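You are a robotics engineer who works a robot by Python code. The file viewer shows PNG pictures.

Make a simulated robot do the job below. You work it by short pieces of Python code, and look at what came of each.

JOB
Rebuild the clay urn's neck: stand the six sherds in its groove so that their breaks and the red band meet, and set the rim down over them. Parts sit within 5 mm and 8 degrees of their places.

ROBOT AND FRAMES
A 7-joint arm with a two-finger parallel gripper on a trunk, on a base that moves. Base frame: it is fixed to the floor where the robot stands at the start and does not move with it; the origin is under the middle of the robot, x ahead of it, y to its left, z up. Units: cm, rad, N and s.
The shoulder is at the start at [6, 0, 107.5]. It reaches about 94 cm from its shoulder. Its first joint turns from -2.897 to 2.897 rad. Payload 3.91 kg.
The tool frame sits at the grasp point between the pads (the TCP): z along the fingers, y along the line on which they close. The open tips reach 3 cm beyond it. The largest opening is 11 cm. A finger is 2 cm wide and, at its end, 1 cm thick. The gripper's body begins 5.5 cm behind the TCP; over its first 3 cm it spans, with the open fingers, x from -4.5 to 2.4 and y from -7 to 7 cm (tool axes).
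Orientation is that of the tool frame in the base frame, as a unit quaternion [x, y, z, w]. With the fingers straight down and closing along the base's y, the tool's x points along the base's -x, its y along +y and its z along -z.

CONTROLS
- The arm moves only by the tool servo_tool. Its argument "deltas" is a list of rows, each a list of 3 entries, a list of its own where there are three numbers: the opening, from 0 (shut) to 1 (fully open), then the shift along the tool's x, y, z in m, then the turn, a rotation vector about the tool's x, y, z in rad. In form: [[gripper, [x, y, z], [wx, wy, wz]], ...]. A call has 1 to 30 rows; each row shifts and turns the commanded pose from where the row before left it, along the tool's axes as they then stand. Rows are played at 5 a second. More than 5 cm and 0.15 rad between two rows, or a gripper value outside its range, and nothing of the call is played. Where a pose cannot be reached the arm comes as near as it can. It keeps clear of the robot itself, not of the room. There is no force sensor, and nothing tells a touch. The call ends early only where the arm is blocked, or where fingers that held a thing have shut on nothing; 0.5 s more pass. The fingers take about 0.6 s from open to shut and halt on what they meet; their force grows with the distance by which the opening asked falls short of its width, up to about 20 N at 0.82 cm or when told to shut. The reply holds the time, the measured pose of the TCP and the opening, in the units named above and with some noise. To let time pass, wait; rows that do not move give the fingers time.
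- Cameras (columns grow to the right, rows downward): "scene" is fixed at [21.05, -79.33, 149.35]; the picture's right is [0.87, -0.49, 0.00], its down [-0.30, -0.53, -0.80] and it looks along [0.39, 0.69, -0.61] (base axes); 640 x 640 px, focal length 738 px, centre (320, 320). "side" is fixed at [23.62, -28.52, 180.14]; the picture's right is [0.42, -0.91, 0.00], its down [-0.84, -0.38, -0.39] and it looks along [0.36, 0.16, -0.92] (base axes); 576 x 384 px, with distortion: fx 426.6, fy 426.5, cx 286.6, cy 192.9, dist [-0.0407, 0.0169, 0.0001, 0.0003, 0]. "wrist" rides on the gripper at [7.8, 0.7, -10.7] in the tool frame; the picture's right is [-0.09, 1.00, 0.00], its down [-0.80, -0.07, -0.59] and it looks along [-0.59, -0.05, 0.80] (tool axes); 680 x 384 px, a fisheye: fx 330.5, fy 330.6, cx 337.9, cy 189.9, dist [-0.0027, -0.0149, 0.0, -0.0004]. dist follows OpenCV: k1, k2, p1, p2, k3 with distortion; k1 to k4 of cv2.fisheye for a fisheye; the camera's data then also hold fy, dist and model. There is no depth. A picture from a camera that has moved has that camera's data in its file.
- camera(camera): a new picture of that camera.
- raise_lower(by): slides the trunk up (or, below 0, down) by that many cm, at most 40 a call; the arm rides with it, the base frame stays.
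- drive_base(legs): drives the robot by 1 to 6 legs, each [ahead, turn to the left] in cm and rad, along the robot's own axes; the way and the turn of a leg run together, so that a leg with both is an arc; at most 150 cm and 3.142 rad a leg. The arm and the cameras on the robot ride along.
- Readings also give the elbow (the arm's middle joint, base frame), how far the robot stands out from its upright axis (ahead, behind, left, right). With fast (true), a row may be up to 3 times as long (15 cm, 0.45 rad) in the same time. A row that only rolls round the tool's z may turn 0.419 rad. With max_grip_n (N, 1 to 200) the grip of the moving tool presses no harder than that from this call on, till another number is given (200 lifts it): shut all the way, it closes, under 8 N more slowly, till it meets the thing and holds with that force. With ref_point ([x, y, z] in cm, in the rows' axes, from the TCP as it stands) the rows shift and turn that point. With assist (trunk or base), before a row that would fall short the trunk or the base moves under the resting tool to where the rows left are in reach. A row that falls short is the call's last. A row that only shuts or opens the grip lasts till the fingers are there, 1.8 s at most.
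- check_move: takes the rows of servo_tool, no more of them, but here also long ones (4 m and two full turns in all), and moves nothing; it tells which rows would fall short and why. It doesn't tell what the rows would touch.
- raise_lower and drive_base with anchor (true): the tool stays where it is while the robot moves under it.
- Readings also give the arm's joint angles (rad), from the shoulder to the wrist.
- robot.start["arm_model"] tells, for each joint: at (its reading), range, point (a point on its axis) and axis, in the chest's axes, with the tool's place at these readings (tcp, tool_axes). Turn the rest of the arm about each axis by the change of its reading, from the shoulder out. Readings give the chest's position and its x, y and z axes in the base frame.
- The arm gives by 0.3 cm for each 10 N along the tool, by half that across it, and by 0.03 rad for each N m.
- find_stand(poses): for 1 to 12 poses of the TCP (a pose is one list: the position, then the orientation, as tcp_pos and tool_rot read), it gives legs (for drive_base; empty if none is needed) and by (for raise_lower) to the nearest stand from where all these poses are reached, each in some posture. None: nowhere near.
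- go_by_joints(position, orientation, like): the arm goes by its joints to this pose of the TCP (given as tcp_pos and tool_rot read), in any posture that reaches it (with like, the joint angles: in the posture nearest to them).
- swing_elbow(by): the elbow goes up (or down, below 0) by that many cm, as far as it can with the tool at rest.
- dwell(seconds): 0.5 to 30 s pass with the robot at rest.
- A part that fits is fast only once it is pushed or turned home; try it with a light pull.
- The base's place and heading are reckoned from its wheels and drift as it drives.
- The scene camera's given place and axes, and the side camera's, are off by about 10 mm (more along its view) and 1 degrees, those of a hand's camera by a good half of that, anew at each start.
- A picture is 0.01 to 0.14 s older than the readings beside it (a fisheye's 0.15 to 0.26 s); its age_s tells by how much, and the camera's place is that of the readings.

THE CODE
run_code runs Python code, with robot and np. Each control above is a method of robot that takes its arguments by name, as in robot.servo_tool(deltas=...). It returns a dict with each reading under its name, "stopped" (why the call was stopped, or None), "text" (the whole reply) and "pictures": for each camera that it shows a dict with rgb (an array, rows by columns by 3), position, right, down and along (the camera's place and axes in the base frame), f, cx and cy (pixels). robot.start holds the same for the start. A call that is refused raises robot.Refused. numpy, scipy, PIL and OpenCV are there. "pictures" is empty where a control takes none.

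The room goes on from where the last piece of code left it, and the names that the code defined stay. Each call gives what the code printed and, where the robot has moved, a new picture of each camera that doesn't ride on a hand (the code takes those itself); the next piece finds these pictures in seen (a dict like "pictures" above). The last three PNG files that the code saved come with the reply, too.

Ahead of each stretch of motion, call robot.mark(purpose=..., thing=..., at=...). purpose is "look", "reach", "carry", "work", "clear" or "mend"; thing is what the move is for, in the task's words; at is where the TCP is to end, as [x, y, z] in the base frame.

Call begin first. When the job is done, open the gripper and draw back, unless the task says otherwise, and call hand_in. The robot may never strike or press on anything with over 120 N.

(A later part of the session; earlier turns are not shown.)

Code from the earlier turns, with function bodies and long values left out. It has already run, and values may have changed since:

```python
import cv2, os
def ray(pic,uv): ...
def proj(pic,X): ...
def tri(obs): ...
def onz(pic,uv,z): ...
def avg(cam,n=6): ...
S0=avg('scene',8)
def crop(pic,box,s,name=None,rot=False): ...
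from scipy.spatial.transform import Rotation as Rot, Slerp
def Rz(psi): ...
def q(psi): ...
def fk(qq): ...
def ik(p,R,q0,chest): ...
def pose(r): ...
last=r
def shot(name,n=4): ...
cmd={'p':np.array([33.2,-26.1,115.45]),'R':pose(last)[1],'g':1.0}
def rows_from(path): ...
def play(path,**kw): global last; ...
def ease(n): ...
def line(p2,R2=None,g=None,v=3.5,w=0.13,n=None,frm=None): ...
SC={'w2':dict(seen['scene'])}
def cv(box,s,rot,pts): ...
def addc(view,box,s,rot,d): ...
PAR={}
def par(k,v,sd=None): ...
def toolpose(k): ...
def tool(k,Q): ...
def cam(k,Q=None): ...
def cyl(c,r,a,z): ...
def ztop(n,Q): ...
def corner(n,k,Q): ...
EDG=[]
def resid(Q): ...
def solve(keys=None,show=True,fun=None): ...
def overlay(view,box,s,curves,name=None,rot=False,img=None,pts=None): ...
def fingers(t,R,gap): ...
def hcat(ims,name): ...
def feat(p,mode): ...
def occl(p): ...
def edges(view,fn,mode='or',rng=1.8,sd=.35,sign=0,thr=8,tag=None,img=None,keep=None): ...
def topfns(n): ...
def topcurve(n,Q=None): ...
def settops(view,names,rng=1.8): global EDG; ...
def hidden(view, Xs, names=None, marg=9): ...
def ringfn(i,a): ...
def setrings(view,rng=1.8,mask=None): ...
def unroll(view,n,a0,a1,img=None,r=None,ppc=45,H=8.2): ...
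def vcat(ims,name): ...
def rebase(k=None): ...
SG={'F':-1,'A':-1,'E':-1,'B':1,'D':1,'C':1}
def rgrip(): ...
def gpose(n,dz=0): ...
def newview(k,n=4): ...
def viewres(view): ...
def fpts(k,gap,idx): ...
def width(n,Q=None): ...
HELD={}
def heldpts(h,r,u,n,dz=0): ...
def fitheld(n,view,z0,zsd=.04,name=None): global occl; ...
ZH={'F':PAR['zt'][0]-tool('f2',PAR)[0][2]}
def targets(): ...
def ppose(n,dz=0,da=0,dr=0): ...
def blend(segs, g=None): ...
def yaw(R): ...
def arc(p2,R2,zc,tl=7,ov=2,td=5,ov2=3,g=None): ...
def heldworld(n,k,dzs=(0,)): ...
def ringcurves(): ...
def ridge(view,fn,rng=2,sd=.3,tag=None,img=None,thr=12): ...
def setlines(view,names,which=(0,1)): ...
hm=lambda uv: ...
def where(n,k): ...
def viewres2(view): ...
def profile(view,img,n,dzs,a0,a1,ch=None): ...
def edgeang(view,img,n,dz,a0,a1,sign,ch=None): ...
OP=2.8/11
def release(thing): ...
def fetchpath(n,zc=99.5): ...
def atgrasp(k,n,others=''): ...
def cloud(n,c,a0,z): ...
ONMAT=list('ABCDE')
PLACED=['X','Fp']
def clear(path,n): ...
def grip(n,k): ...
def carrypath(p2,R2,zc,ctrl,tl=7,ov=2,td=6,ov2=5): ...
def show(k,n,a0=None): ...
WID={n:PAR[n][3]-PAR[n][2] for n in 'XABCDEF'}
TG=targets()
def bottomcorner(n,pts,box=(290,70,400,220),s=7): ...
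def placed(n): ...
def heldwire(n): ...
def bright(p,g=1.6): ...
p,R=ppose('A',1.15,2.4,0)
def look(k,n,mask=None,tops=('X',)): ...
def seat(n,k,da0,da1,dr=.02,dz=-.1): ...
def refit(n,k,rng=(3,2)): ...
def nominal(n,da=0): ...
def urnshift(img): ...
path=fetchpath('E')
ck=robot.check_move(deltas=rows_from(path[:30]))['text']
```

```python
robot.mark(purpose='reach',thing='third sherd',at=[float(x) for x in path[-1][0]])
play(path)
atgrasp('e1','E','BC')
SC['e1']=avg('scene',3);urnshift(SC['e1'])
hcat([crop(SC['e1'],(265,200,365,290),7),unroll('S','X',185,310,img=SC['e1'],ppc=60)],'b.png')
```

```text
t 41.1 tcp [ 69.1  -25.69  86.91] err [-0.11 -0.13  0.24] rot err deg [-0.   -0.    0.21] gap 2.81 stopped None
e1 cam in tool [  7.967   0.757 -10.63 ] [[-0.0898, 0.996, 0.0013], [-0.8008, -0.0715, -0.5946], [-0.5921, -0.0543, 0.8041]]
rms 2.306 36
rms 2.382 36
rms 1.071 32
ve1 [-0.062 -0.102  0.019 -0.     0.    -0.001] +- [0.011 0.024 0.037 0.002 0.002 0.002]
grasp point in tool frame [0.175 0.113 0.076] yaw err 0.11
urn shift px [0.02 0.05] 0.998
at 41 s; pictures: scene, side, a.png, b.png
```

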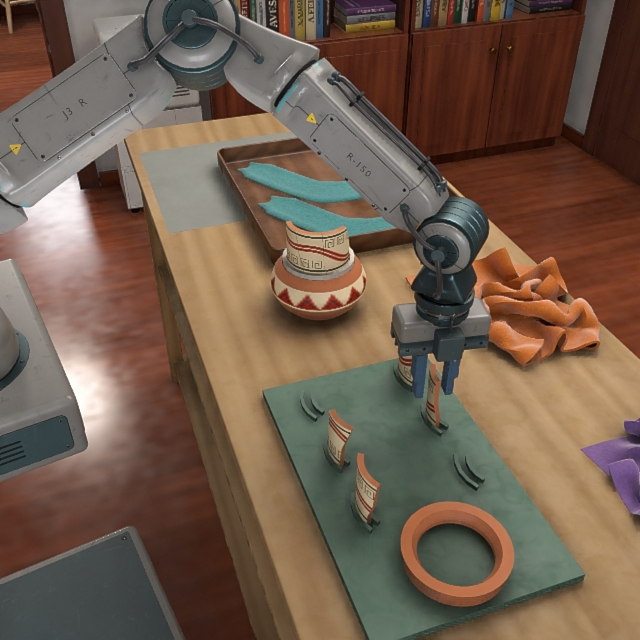

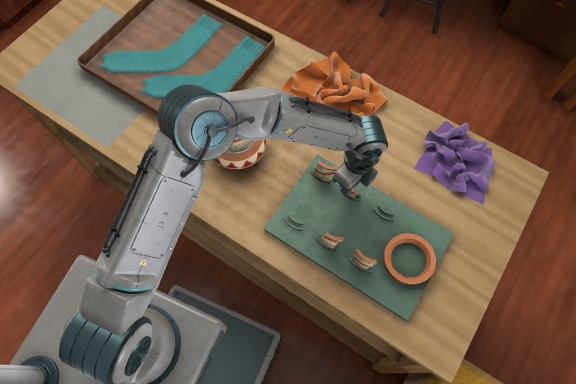

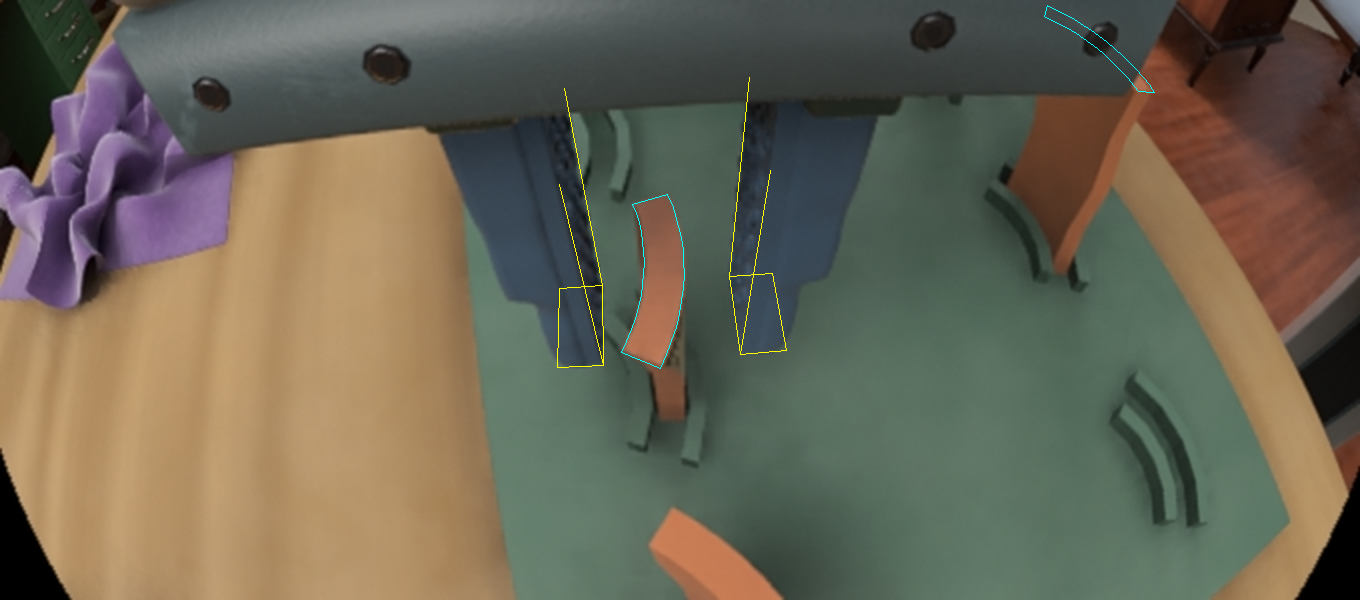

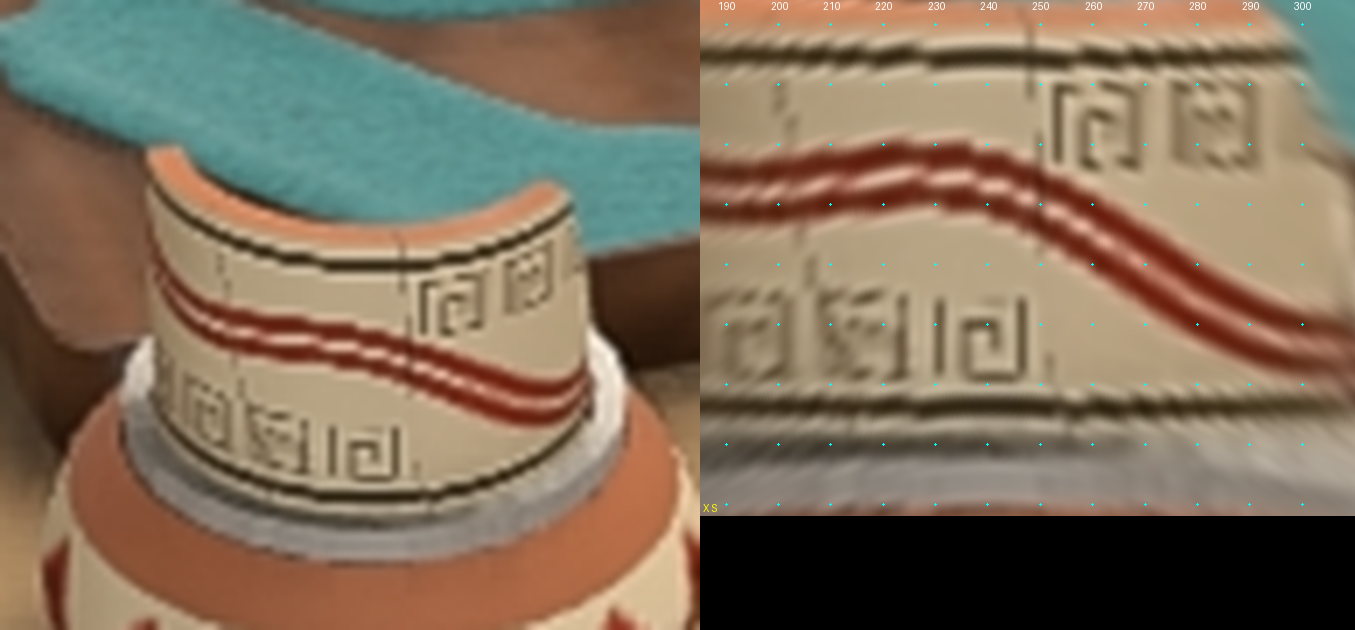

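```python
def refine(n,k):
    EDG[:]=[e for e in EDG if e[0]!=k]
    for it in range(2):
        settops(k,n,2);solve([n,'v'+k],show=it==1)
    print('width',WID[n],'->',PAR[n][3]-PAR[n][2]);WID[n]=PAR[n][3]-PAR[n][2];ZH[n]=PAR['zt'][0]-tool(k,PAR)[0][2]
    TG.update(targets());print(TG,sum(WID.values()))
refine('E','e1')
grip('E','e1')
p,R=ppose('E',1.8,4)
path=carrypath(p,R,98.5,p+cyl([0,0],9,yaw(R)+90-5,0))
print(len(path),clear(path,'E'))
print([ (x[0].round(1).tolist(),round(yaw(x[1]))) for x in path[::3]])
ck=robot.check_move(deltas=rows_from(path[1::2]))['text'];print(ck)
```

```text
rms 0.712 2525
rms 0.712 2525
E [ 73.503 -27.114 132.726 176.015] +- [0.006 0.014 0.203 0.197]
ve1 [-0.063 -0.105  0.01  -0.     0.    -0.   ] +- [0.012 0.027 0.039 0.002 0.002 0.002]
width 43.38729134693742 -> 43.289457334044585
{'F': np.float64(195.61773860068243), 'A': np.float64(247.60254117824937), 'E': np.float64(298.55906210168786), 'C': np.float64(342.43767785450956), 'D': np.float64(408.46599901723164), 'B': np.float64(470.5094113132496)} 355.87589106856
t 42.7 tcp [ 69.18 -25.33  86.73] err [-0.04  0.22 -0.11] rot err deg [-0.13  0.19 -0.2 ] gap 0.81 stopped None
e1g cam in tool [  7.741   0.694 -10.857] [[-0.0896, 0.996, -0.0019], [-0.8022, -0.0733, -0.5924], [-0.5903, -0.0516, 0.8056]]
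rms 0.935 55
rms 0.817 55
rms 0.436 53
held E [ 0.015 -4.568 -0.043 63.217] expected [ 0.    -4.56  -0.067 62.726]
39 [2.5 3.  3.8 4.2 4.6 5.4 5.7 5.4 5.1 4.8 4.4 4.2 4.1 4.1 4.1 4.3 4.3 4.5 5.1 5.9 6.9 8.1 9.3 9.2 8.1 7.  6.  5.1 4.1 3.3 2.5 1.8 1.4 1.1 0.9 0.7 0.6 0.5 0.5]
[([69.2, -25.6, 87.4], 70), ([69.2, -25.6, 94.0], 70), ([69.3, -25.3, 98.5], 72), ([70.0, -24.0, 98.5], 79), ([71.1, -21.6, 98.5], 93), ([72.5, -18.4, 98.5], 112), ([74.1, -14.5, 98.5], 135), ([75.4, -10.3, 98.5], 159), ([76.4, -6.0, 98.5], 182), ([76.6, -2.0, 98.5], 204), ([75.9, 1.2, 98.5], 221), ([74.7, 3.1, 98.3], 233), ([73.9, 3.8, 96.3], 239)]
every row is in reach
at 43 s; pictures: scene, side, c.png
```

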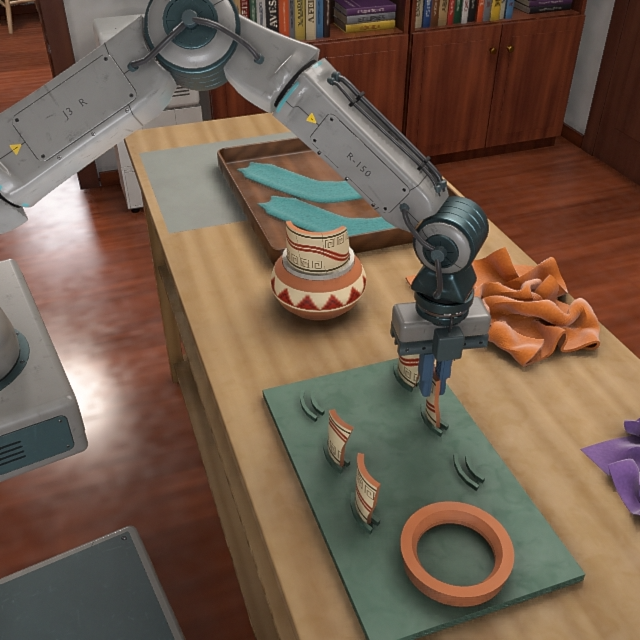

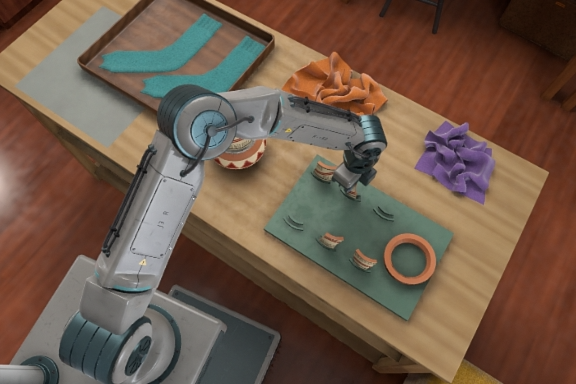

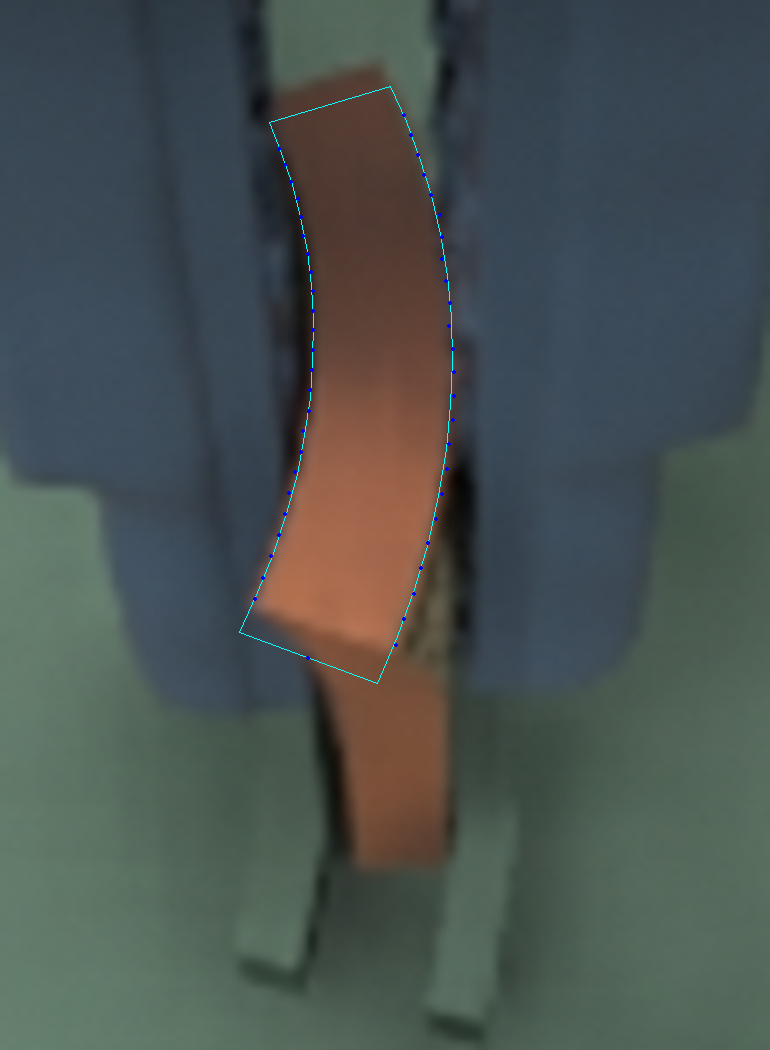

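```python
HELD['E'][3]+=1.9
fitheld('E','e1g',ZH['E']+.05,zsd=.06,name='c.png')
def trap(t,a,b,r=3.5):
    u=np.linspace(a,b,400);v=np.minimum(1,np.minimum(u-a,b-u)/r);s=np.r_[0,np.cumsum((v[1:]+v[:-1])/2)];return np.interp(t,u,s/s[-1])
def carrypath(p2,R2,zc,ctrl,tl=7,a=5,td=6,ov2=5,ar=3):
    p=cmd['p'];R=cmd['R'];dy=np.radians(yaw(R2)-yaw(R));rest=Rot.from_matrix(R2@(Rot.from_rotvec([0,0,dy]).as_matrix()@R).T).as_rotvec()
    u=np.linspace(0,1,200)[:,None];B=(1-u)**2*p[:2]+2*u*(1-u)*np.array(ctrl[:2])+u**2*p2[:2];L=np.r_[0,np.cumsum(np.linalg.norm(np.diff(B,axis=0),axis=1))]
    b=int(np.ceil(max(a+np.pi/2*L[-1]/4.2,ar+abs(dy)/.146+3.5+1)))
    e=lambda t,a,b:(1-np.cos(np.pi*np.clip((t-a)/(b-a),0,1)))/2;out=[]
    for t in range(1,max(b,b-ov2+td)+1):
        s=e(t,a,b);sr=trap(t,ar,b-1);z=p[2]+(zc-p[2])*e(t,0,tl)+(p2[2]-zc)*e(t,b-ov2,b-ov2+td)
        out.append((np.array([np.interp(s*L[-1],L,B[:,0]),np.interp(s*L[-1],L,B[:,1]),z]),Rot.from_rotvec(rest*sr).as_matrix()@Rot.from_rotvec([0,0,dy*sr]).as_matrix()@R,cmd['g']))
    return out
p,R=ppose('E',1.8,4)
path=carrypath(p,R,98.5,p+cyl([0,0],9,yaw(R)+90,0))
cl=clear(path,'E');print(len(path),cl)
ck=robot.check_move(deltas=rows_from(path))['text'];print(ck)
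assert 'every row is in reach' in ck and cl.min()>=.4
robot.mark(purpose='carry',thing='third sherd',at=[float(x) for x in ppose('E')[0]])
play(path);ONMAT.remove('E')
look('e2','E',tops=());show('e2','E')
```

```text
rms 0.714 61
rms 0.67 61
rms 0.498 61
held E [ 0.062 -4.571  0.03  65.329] expected [ 0.    -4.56  -0.017 62.726]
29 [2.6 3.2 4.  4.3 4.8 5.5 5.6 5.1 4.6 4.2 4.2 4.2 4.4 4.5 5.3 6.7 8.4 9.7 8.1 6.6 5.2 3.9 2.7 1.8 1.1 0.7 0.6 0.5 0.5]
every row is in reach
t 49.0 tcp [73.91  3.75 95.51] err [0.1  0.05 0.01] rot err deg [ 0.  0. -0.] gap 0.81 stopped None
e2 cam in tool [  7.567   0.707 -10.79 ] [[-0.0883, 0.9961, -0.0006], [-0.8026, -0.0714, -0.5922], [-0.59, -0.0518, 0.8057]]
rms 0.799 68
rms 0.811 68
ve2 [-0.019  0.037 -0.041 -0.001  0.002 -0.   ] +- [0.03  0.025 0.031 0.002 0.003 0.002]
top dr [-0.02   0.061  0.134] ang err [6.64 6.58 6.17] dz [1.76 1.75 1.75]
bottom dr [-0.023  0.049  0.115] ang err [6.34 6.32 5.97] dz [1.76 1.75 1.75]
at 49 s; pictures: scene, side, c.png, a.png, b.png
```

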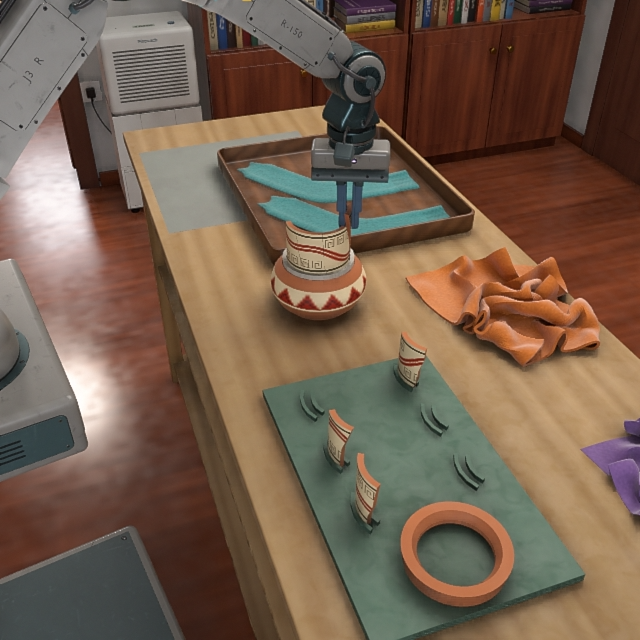

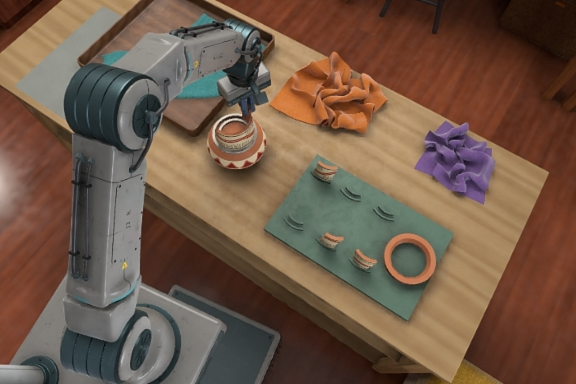

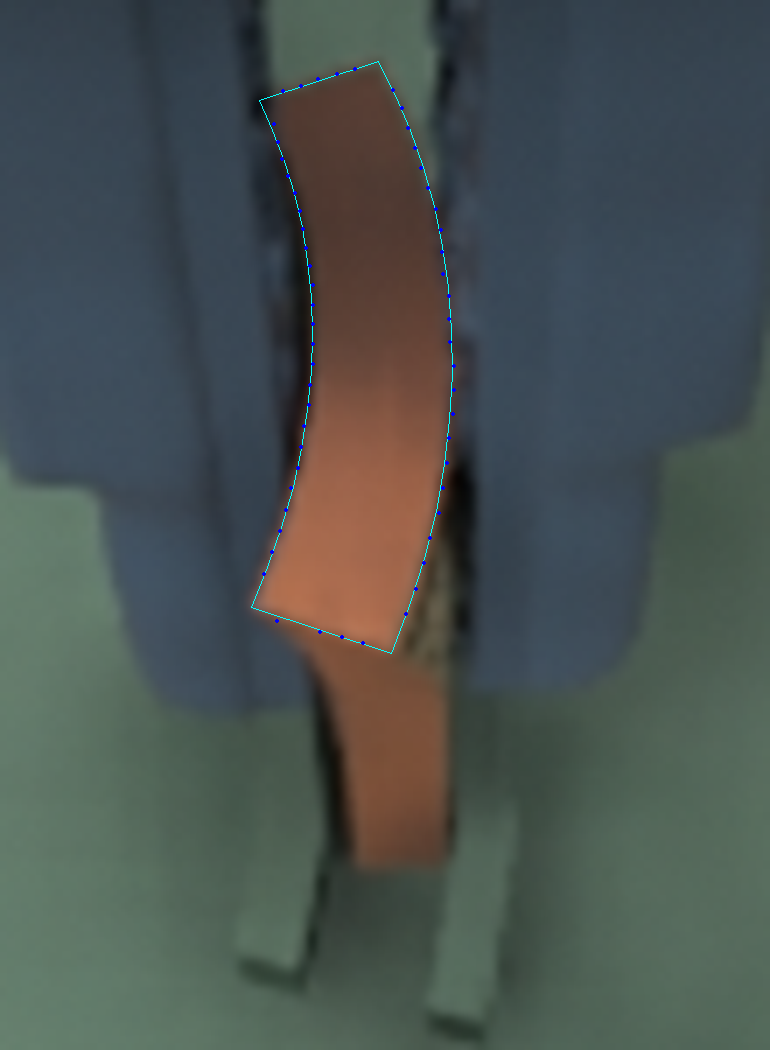

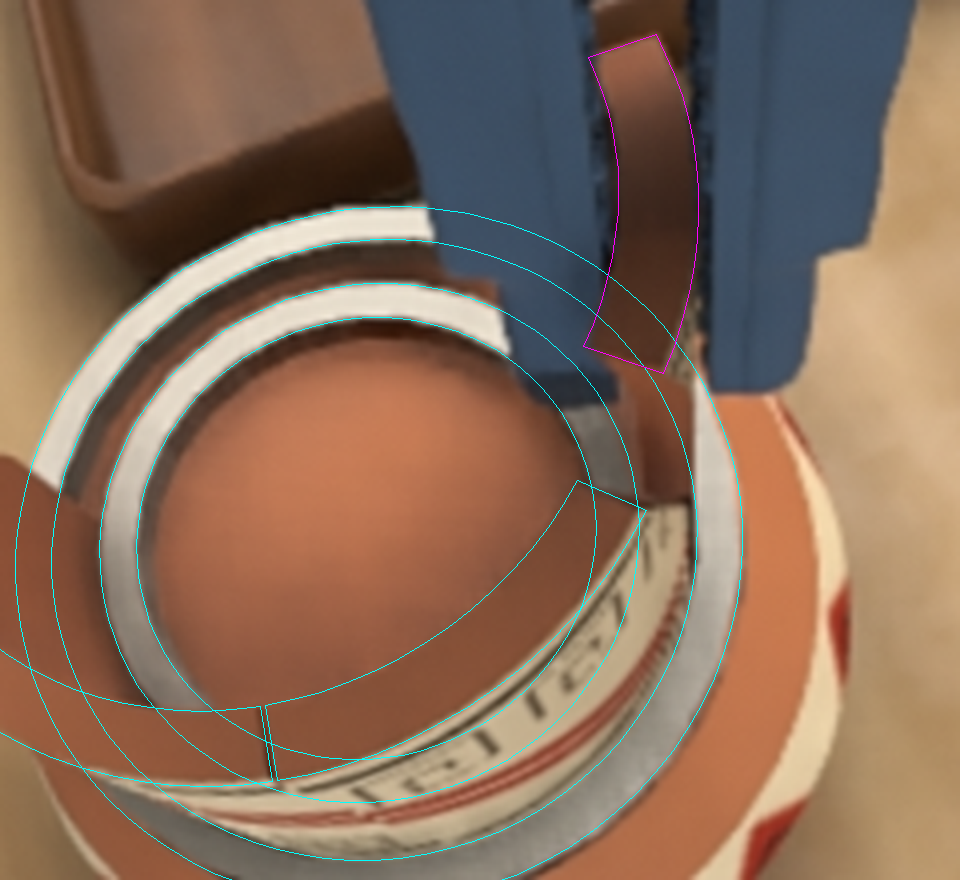

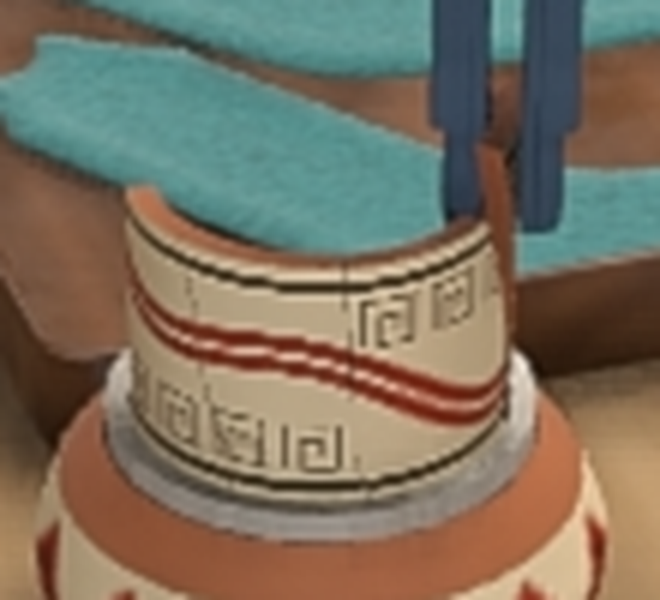

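```python
rebase('e2');p,R=ppose('E',1.15,1.8,0)
play(line(p,R,n=4))
look('e3','E',tops=());show('e3','E')
```

```text
t 50.1 tcp [73.46  3.47 94.75] err [-0.25 -0.08 -0.1 ] rot err deg [ 0.1   0.05 -0.11] gap 0.81 stopped None
e3 cam in tool [  7.625   0.695 -10.906] [[-0.089, 0.996, 0.0008], [-0.8008, -0.0709, -0.5947], [-0.5923, -0.0535, 0.804]]
rms 1.051 69
rms 1.071 70
ve3 [ 0.033  0.065  0.06  -0.001  0.001 -0.   ] +- [0.022 0.023 0.027 0.002 0.002 0.002]
top dr [-0.073 -0.104 -0.119] ang err [0.41 0.89 1.49] dz [1.16 1.16 1.16]
bottom dr [-0.083 -0.115 -0.129] ang err [0.35 0.89 1.54] dz [1.16 1.16 1.16]
at 50 s; pictures: scene, side, a.png, b.png
```

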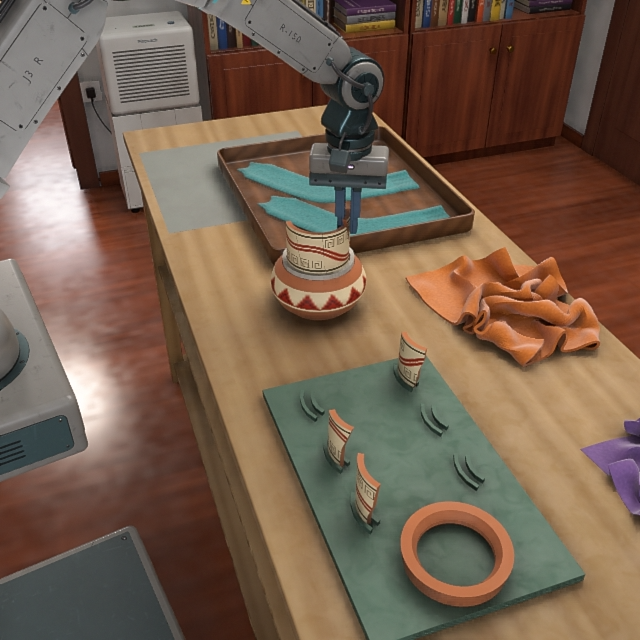

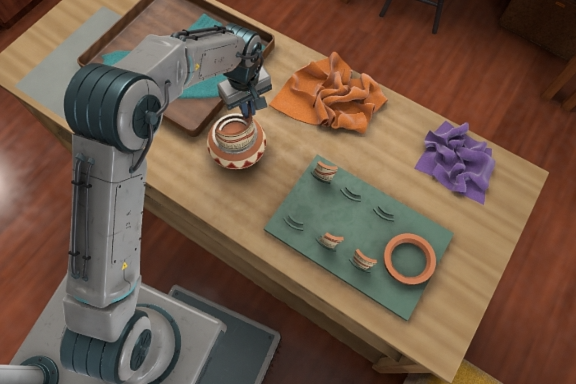

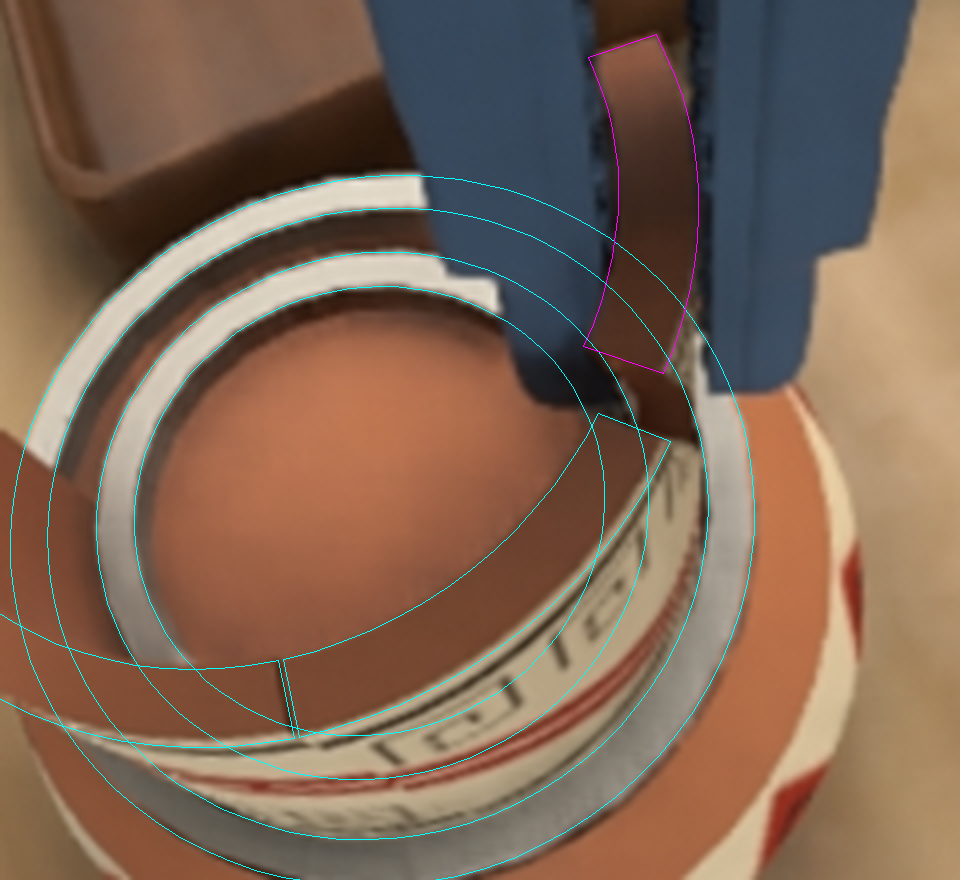

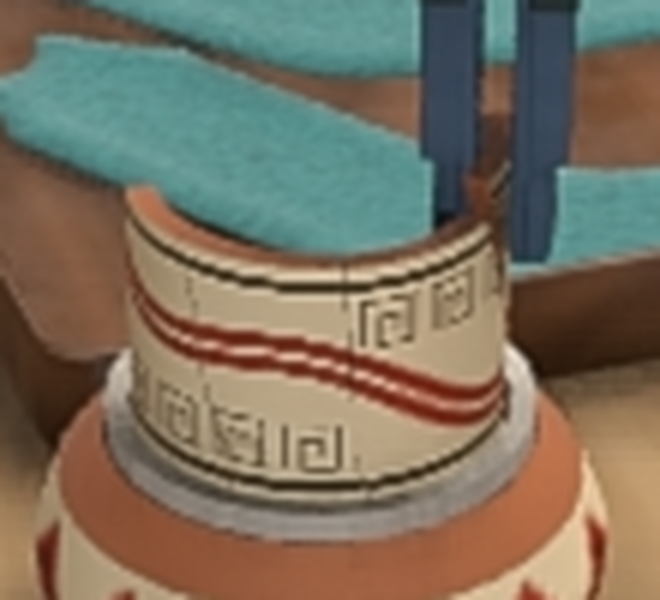

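```python
seat('E','e3',1.2,.3,dr=-.01)
look('e4','E',tops=());show('e4','E')
hE=HELD['E'].copy();fitheld('E','e4',hE[2],zsd=.1,name='c.png');HELD['E']=hE
urnshift(SC['e4'])
```

```text
t 51.2 tcp [73.6   3.52 93.8 ] err [-0.03  0.06  0.2 ] rot err deg [-0.15 -0.21  0.32] gap 0.81 stopped None
e4 cam in tool [  7.616   0.679 -10.733] [[-0.0884, 0.9961, -0.0002], [-0.8008, -0.0711, -0.5948], [-0.5926, -0.0524, 0.8038]]
rms 0.979 68
rms 0.977 68
ve4 [ 0.017  0.048 -0.065 -0.001  0.001 -0.   ] +- [0.022 0.022 0.028 0.002 0.002 0.002]
top dr [-0.078 -0.032  0.02 ] ang err [1.93 2.25 2.32] dz [0.01 0.   0.  ]
bottom dr [-0.044  0.001  0.047] ang err [1.98 2.14 2.07] dz [0.01 0.   0.  ]
rms 1.889 59
rms 1.338 57
rms 0.915 54
held E [ 0.078 -4.575  0.077 65.23 ] expected [ 0.    -4.56   0.03  62.726]
urn shift px [0.03 0.07] 0.998
at 51 s; pictures: scene, side, a.png, b.png, c.png
```

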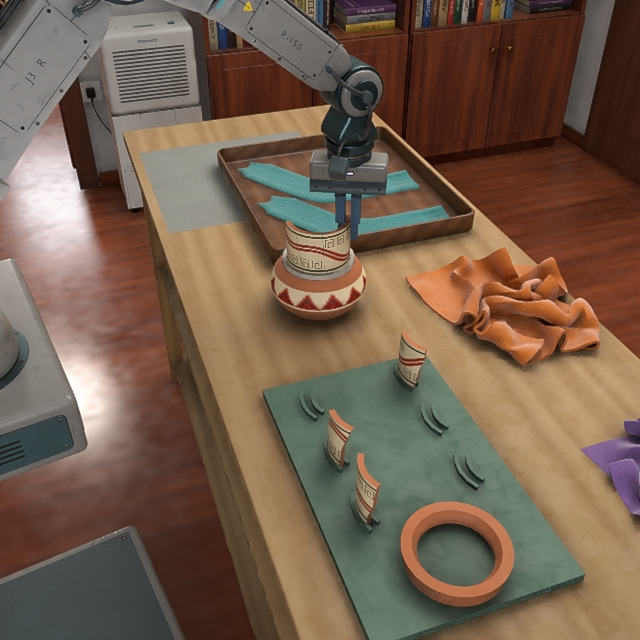

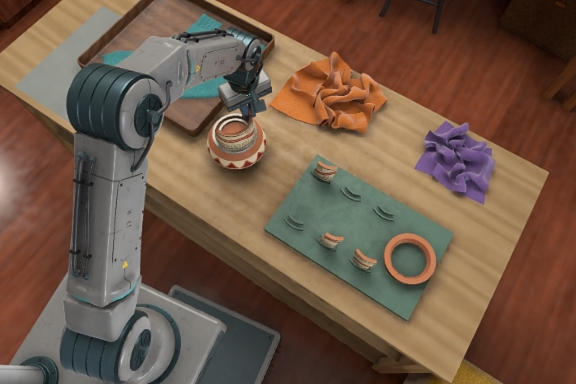

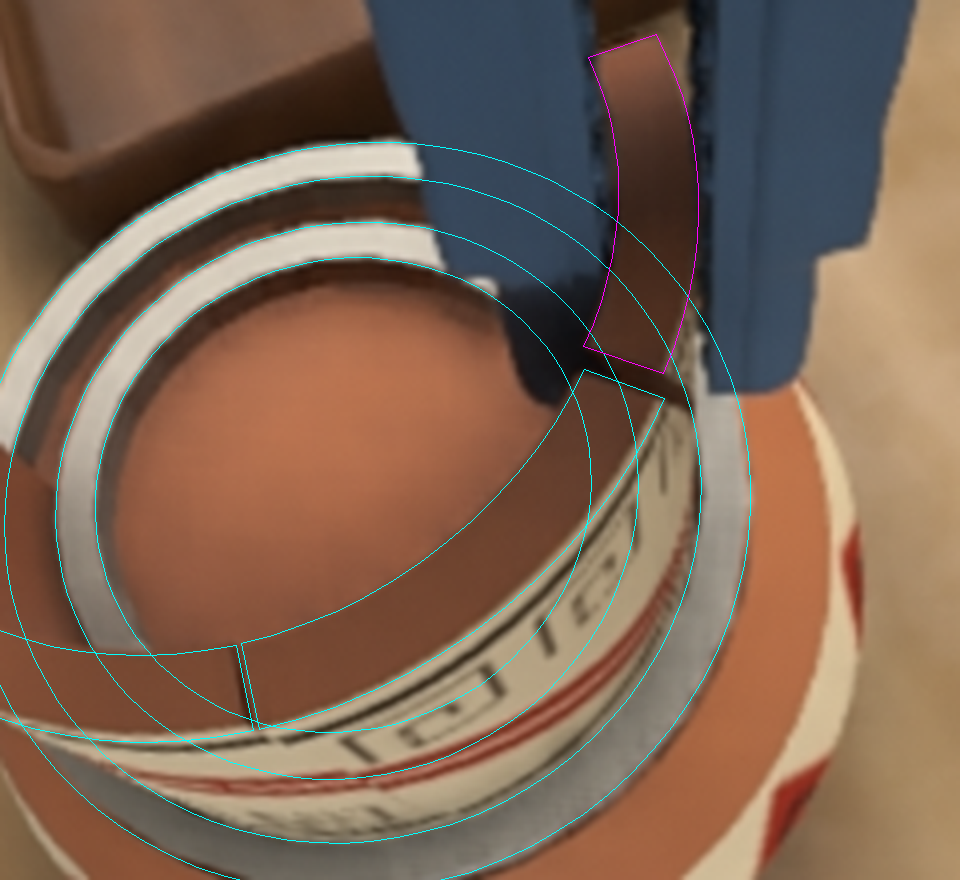

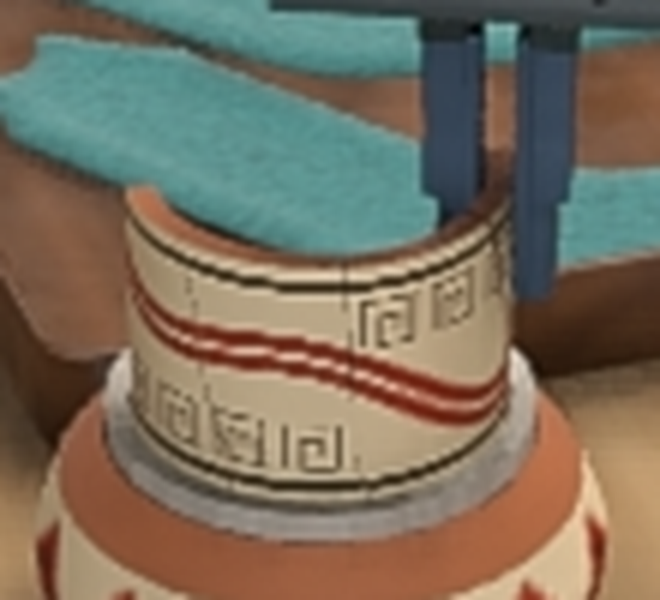

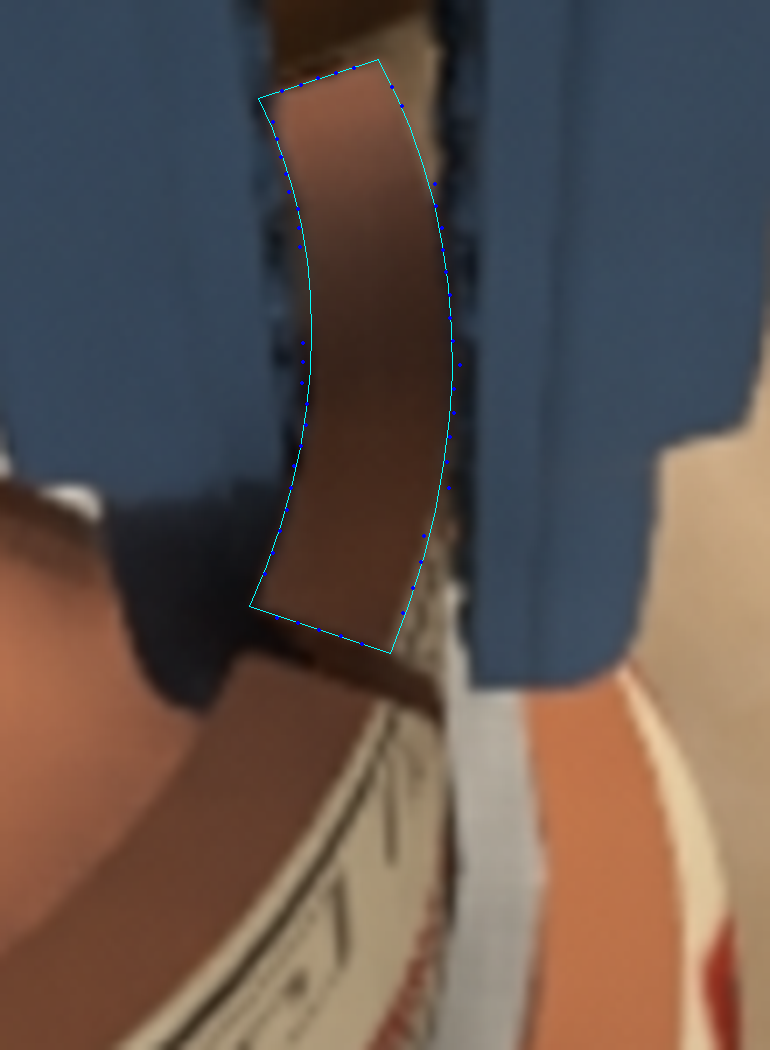

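```python
def slide(n,da,dz=0,dr=0):
    p0,R0=ppose(n);p1,R1=ppose(n,dz,da,dr)
    play(blend([(0,2,p1-p0,Rot.from_matrix(R1@R0.T).as_rotvec())]))
slide('E',-1.6,.05,.02)
look('e5','E',tops=());show('e5','E')
```

```text
t 51.8 tcp [73.59  3.45 93.84] err [0.02 0.11 0.19] rot err deg [ 0.26 -0.    0.53] gap 0.82 stopped None
e5 cam in tool [  7.548   0.745 -10.775] [[-0.0881, 0.9961, 0.0018], [-0.8005, -0.0697, -0.5952], [-0.5928, -0.0539, 0.8036]]
rms 0.983 68
rms 0.978 69
ve5 [ 0.026  0.014 -0.155 -0.003  0.002 -0.   ] +- [0.026 0.026 0.037 0.003 0.003 0.002]
top dr [-0.068  0.003  0.075] ang err [1.43 1.62 1.48] dz [-0.02 -0.02 -0.02]
bottom dr [-0.081 -0.008  0.067] ang err [1.46 1.71 1.61] dz [-0.02 -0.02 -0.02]
at 52 s; pictures: scene, side, a.png, b.png
```

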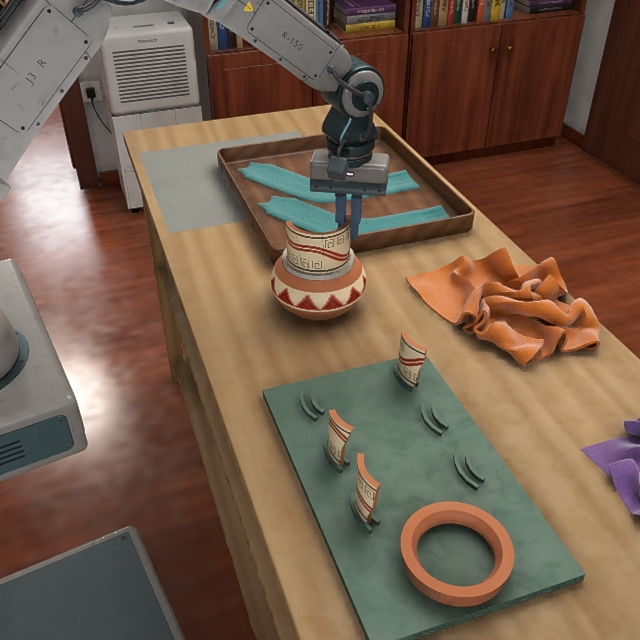

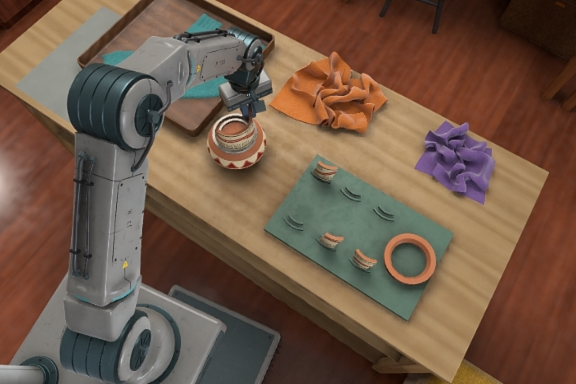

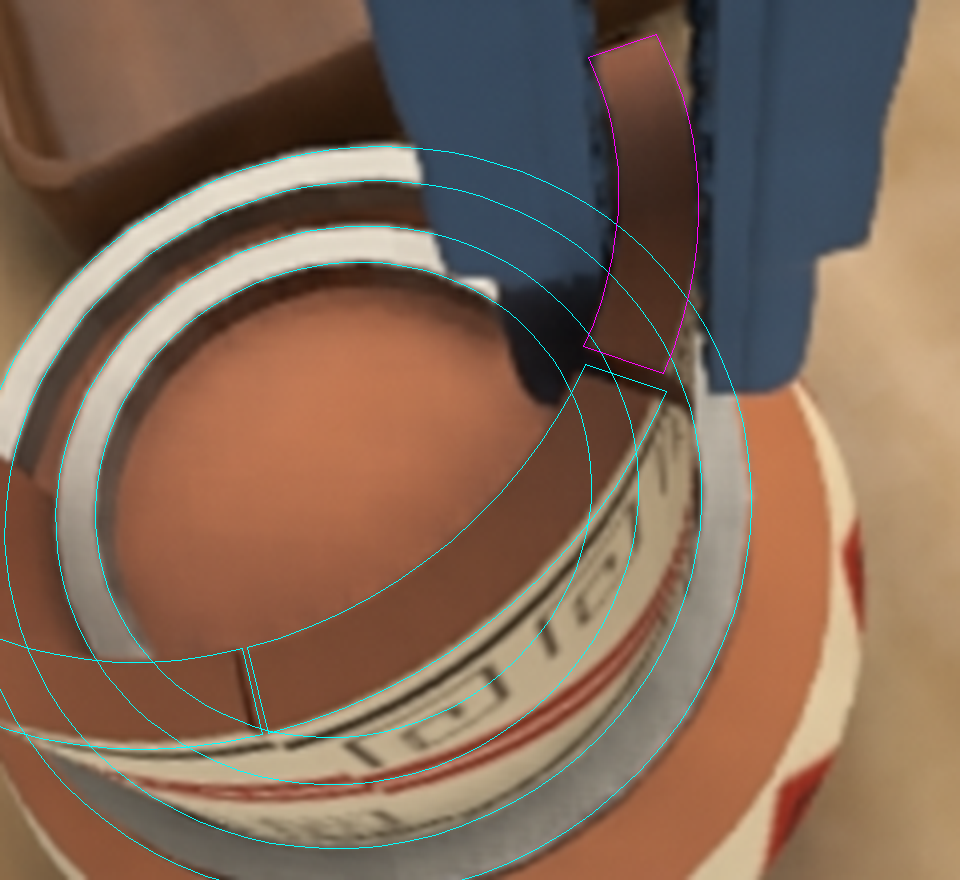

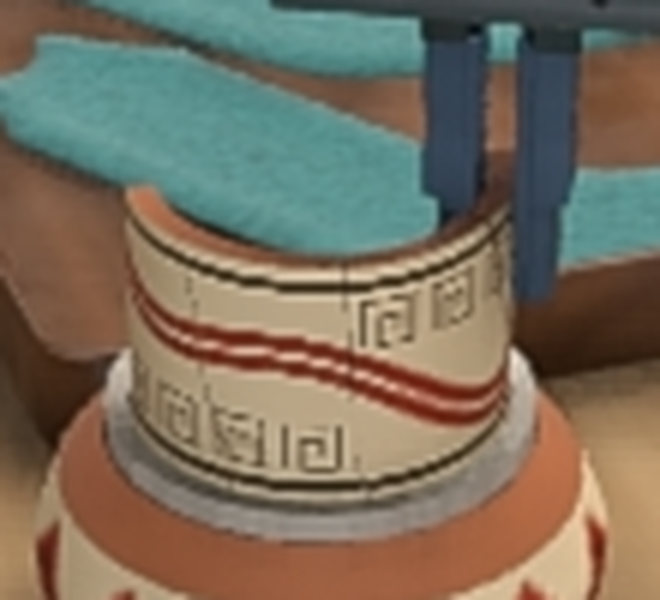

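```python
bottomcorner('E',[(357,870),(447,870)])
slide('E',-1.2,.08,0)
look('e6','E',tops=());show('e6','E');urnshift(SC['e6'])
```

```text
bottom corner r [4.25689291 4.97471251] [20.59664558 20.51097485]
t 52.5 tcp [73.51  3.28 93.8 ] err [-0.01  0.02  0.07] rot err deg [ 0.2  -0.16  0.09] gap 0.82 stopped None
e6 cam in tool [  7.579   0.829 -10.814] [[-0.0872, 0.9961, -0.0001], [-0.8008, -0.0701, -0.5948], [-0.5925, -0.0517, 0.8039]]
rms 1.145 70
rms 1.035 70
ve6 [ 0.068 -0.009 -0.144 -0.003  0.001 -0.   ] +- [0.021 0.027 0.037 0.003 0.002 0.002]
top dr [-0.015  0.035  0.082] ang err [-0.76 -0.76 -0.99] dz [-0.04 -0.03 -0.03]
bottom dr [-0.017  0.041  0.094] ang err [-0.52 -0.53 -0.8 ] dz [-0.04 -0.03 -0.03]
urn shift px [0.03 0.07] 0.997
at 52 s; pictures: scene, side, a.png, b.png
```

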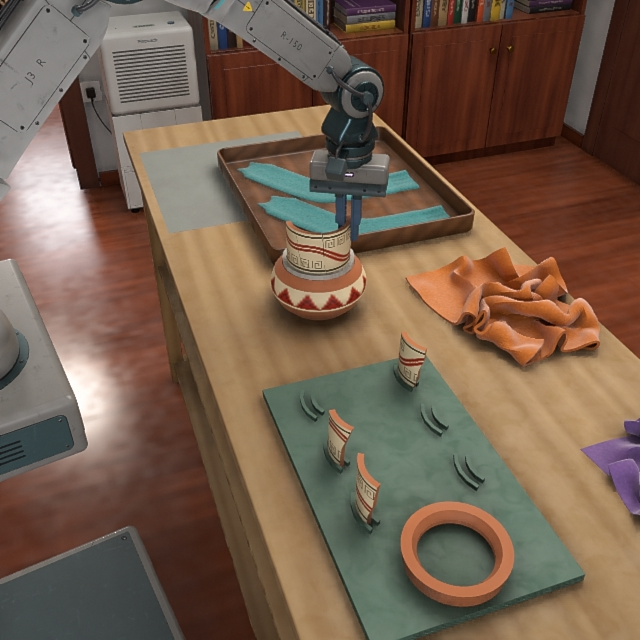

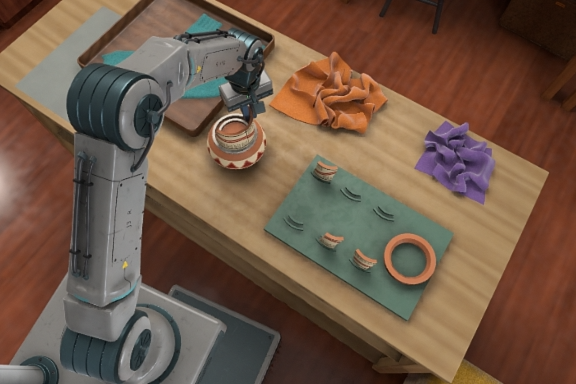

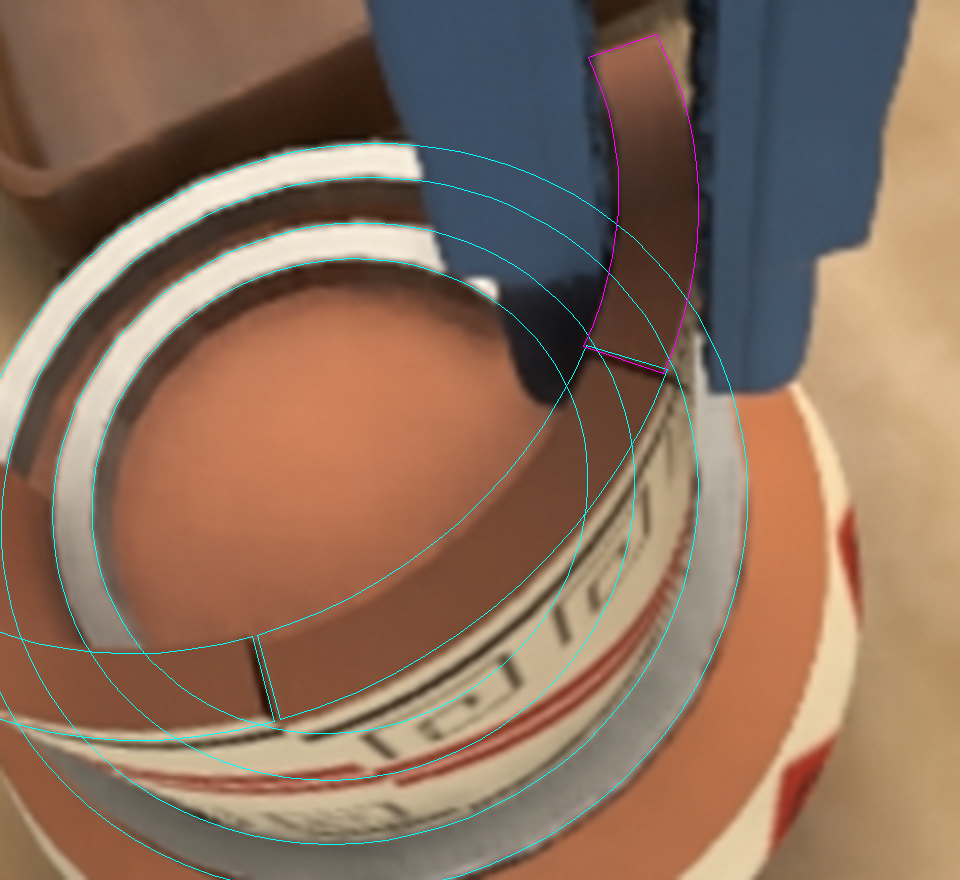

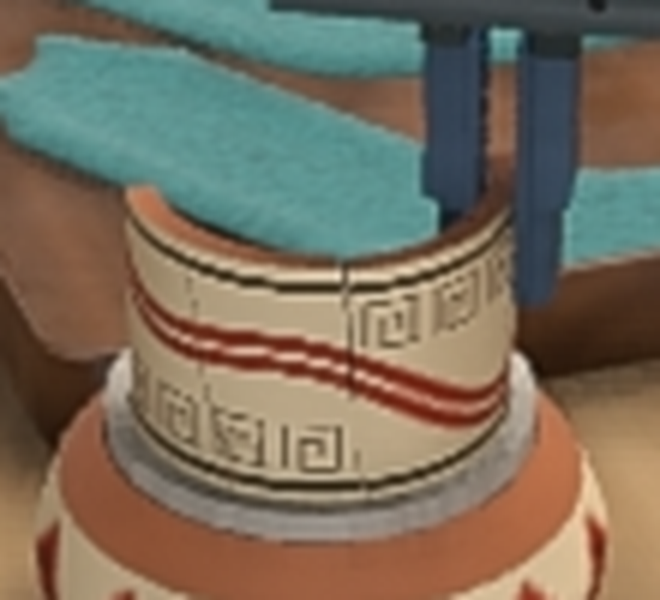

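```python
nominal('E',-.5);PLACED.append('Ep')
g0=cmd['g'];cmd['g']=OP;path=fetchpath('B')
ck=robot.check_move(deltas=rows_from(path[:30]))['text'];print(len(path),ck);cmd['g']=g0
assert 'every row is in reach' in ck
release('third sherd')
robot.mark(purpose='reach',thing='fourth sherd',at=[float(x) for x in path[-1][0]])
play(path);print(last['joint angles'],last['elbow'])
atgrasp('b1','B')
SC['b1']=avg('scene',3)
crop(SC['b1'],(265,200,365,290),7,'b.png')
```

```text
22 every row is in reach
t 53.0 tcp [73.6   3.12 93.59] err [ 0.08 -0.14 -0.14] rot err deg [ 0.31 -0.11  0.09] gap 2.81 stopped None
t 57.8 tcp [ 54.55 -26.5   86.44] err [ 0.06 -0.25 -0.23] rot err deg [ 0.25 -0.24  0.13] gap 2.81 stopped None
[0.536, 0.641, -0.093, 1.99, 0.122, 0.517, -2.307] [38.76, -13.23, 135.58]
b1 cam in tool [  7.495   0.482 -10.984] [[-0.0872, 0.9962, -0.0016], [-0.8015, -0.0712, -0.5938], [-0.5917, -0.0506, 0.8046]]
rms 4.129 27
rms 1.899 32
rms 1.479 34
vb1 [-0.094  0.274  0.098 -0.    -0.    -0.002] +- [0.004 0.032 0.043 0.002 0.002 0.003]
grasp point in tool frame [ 0.152  0.106 -0.141] yaw err 0.02
at 58 s; pictures: scene, side, a.png, b.png
```

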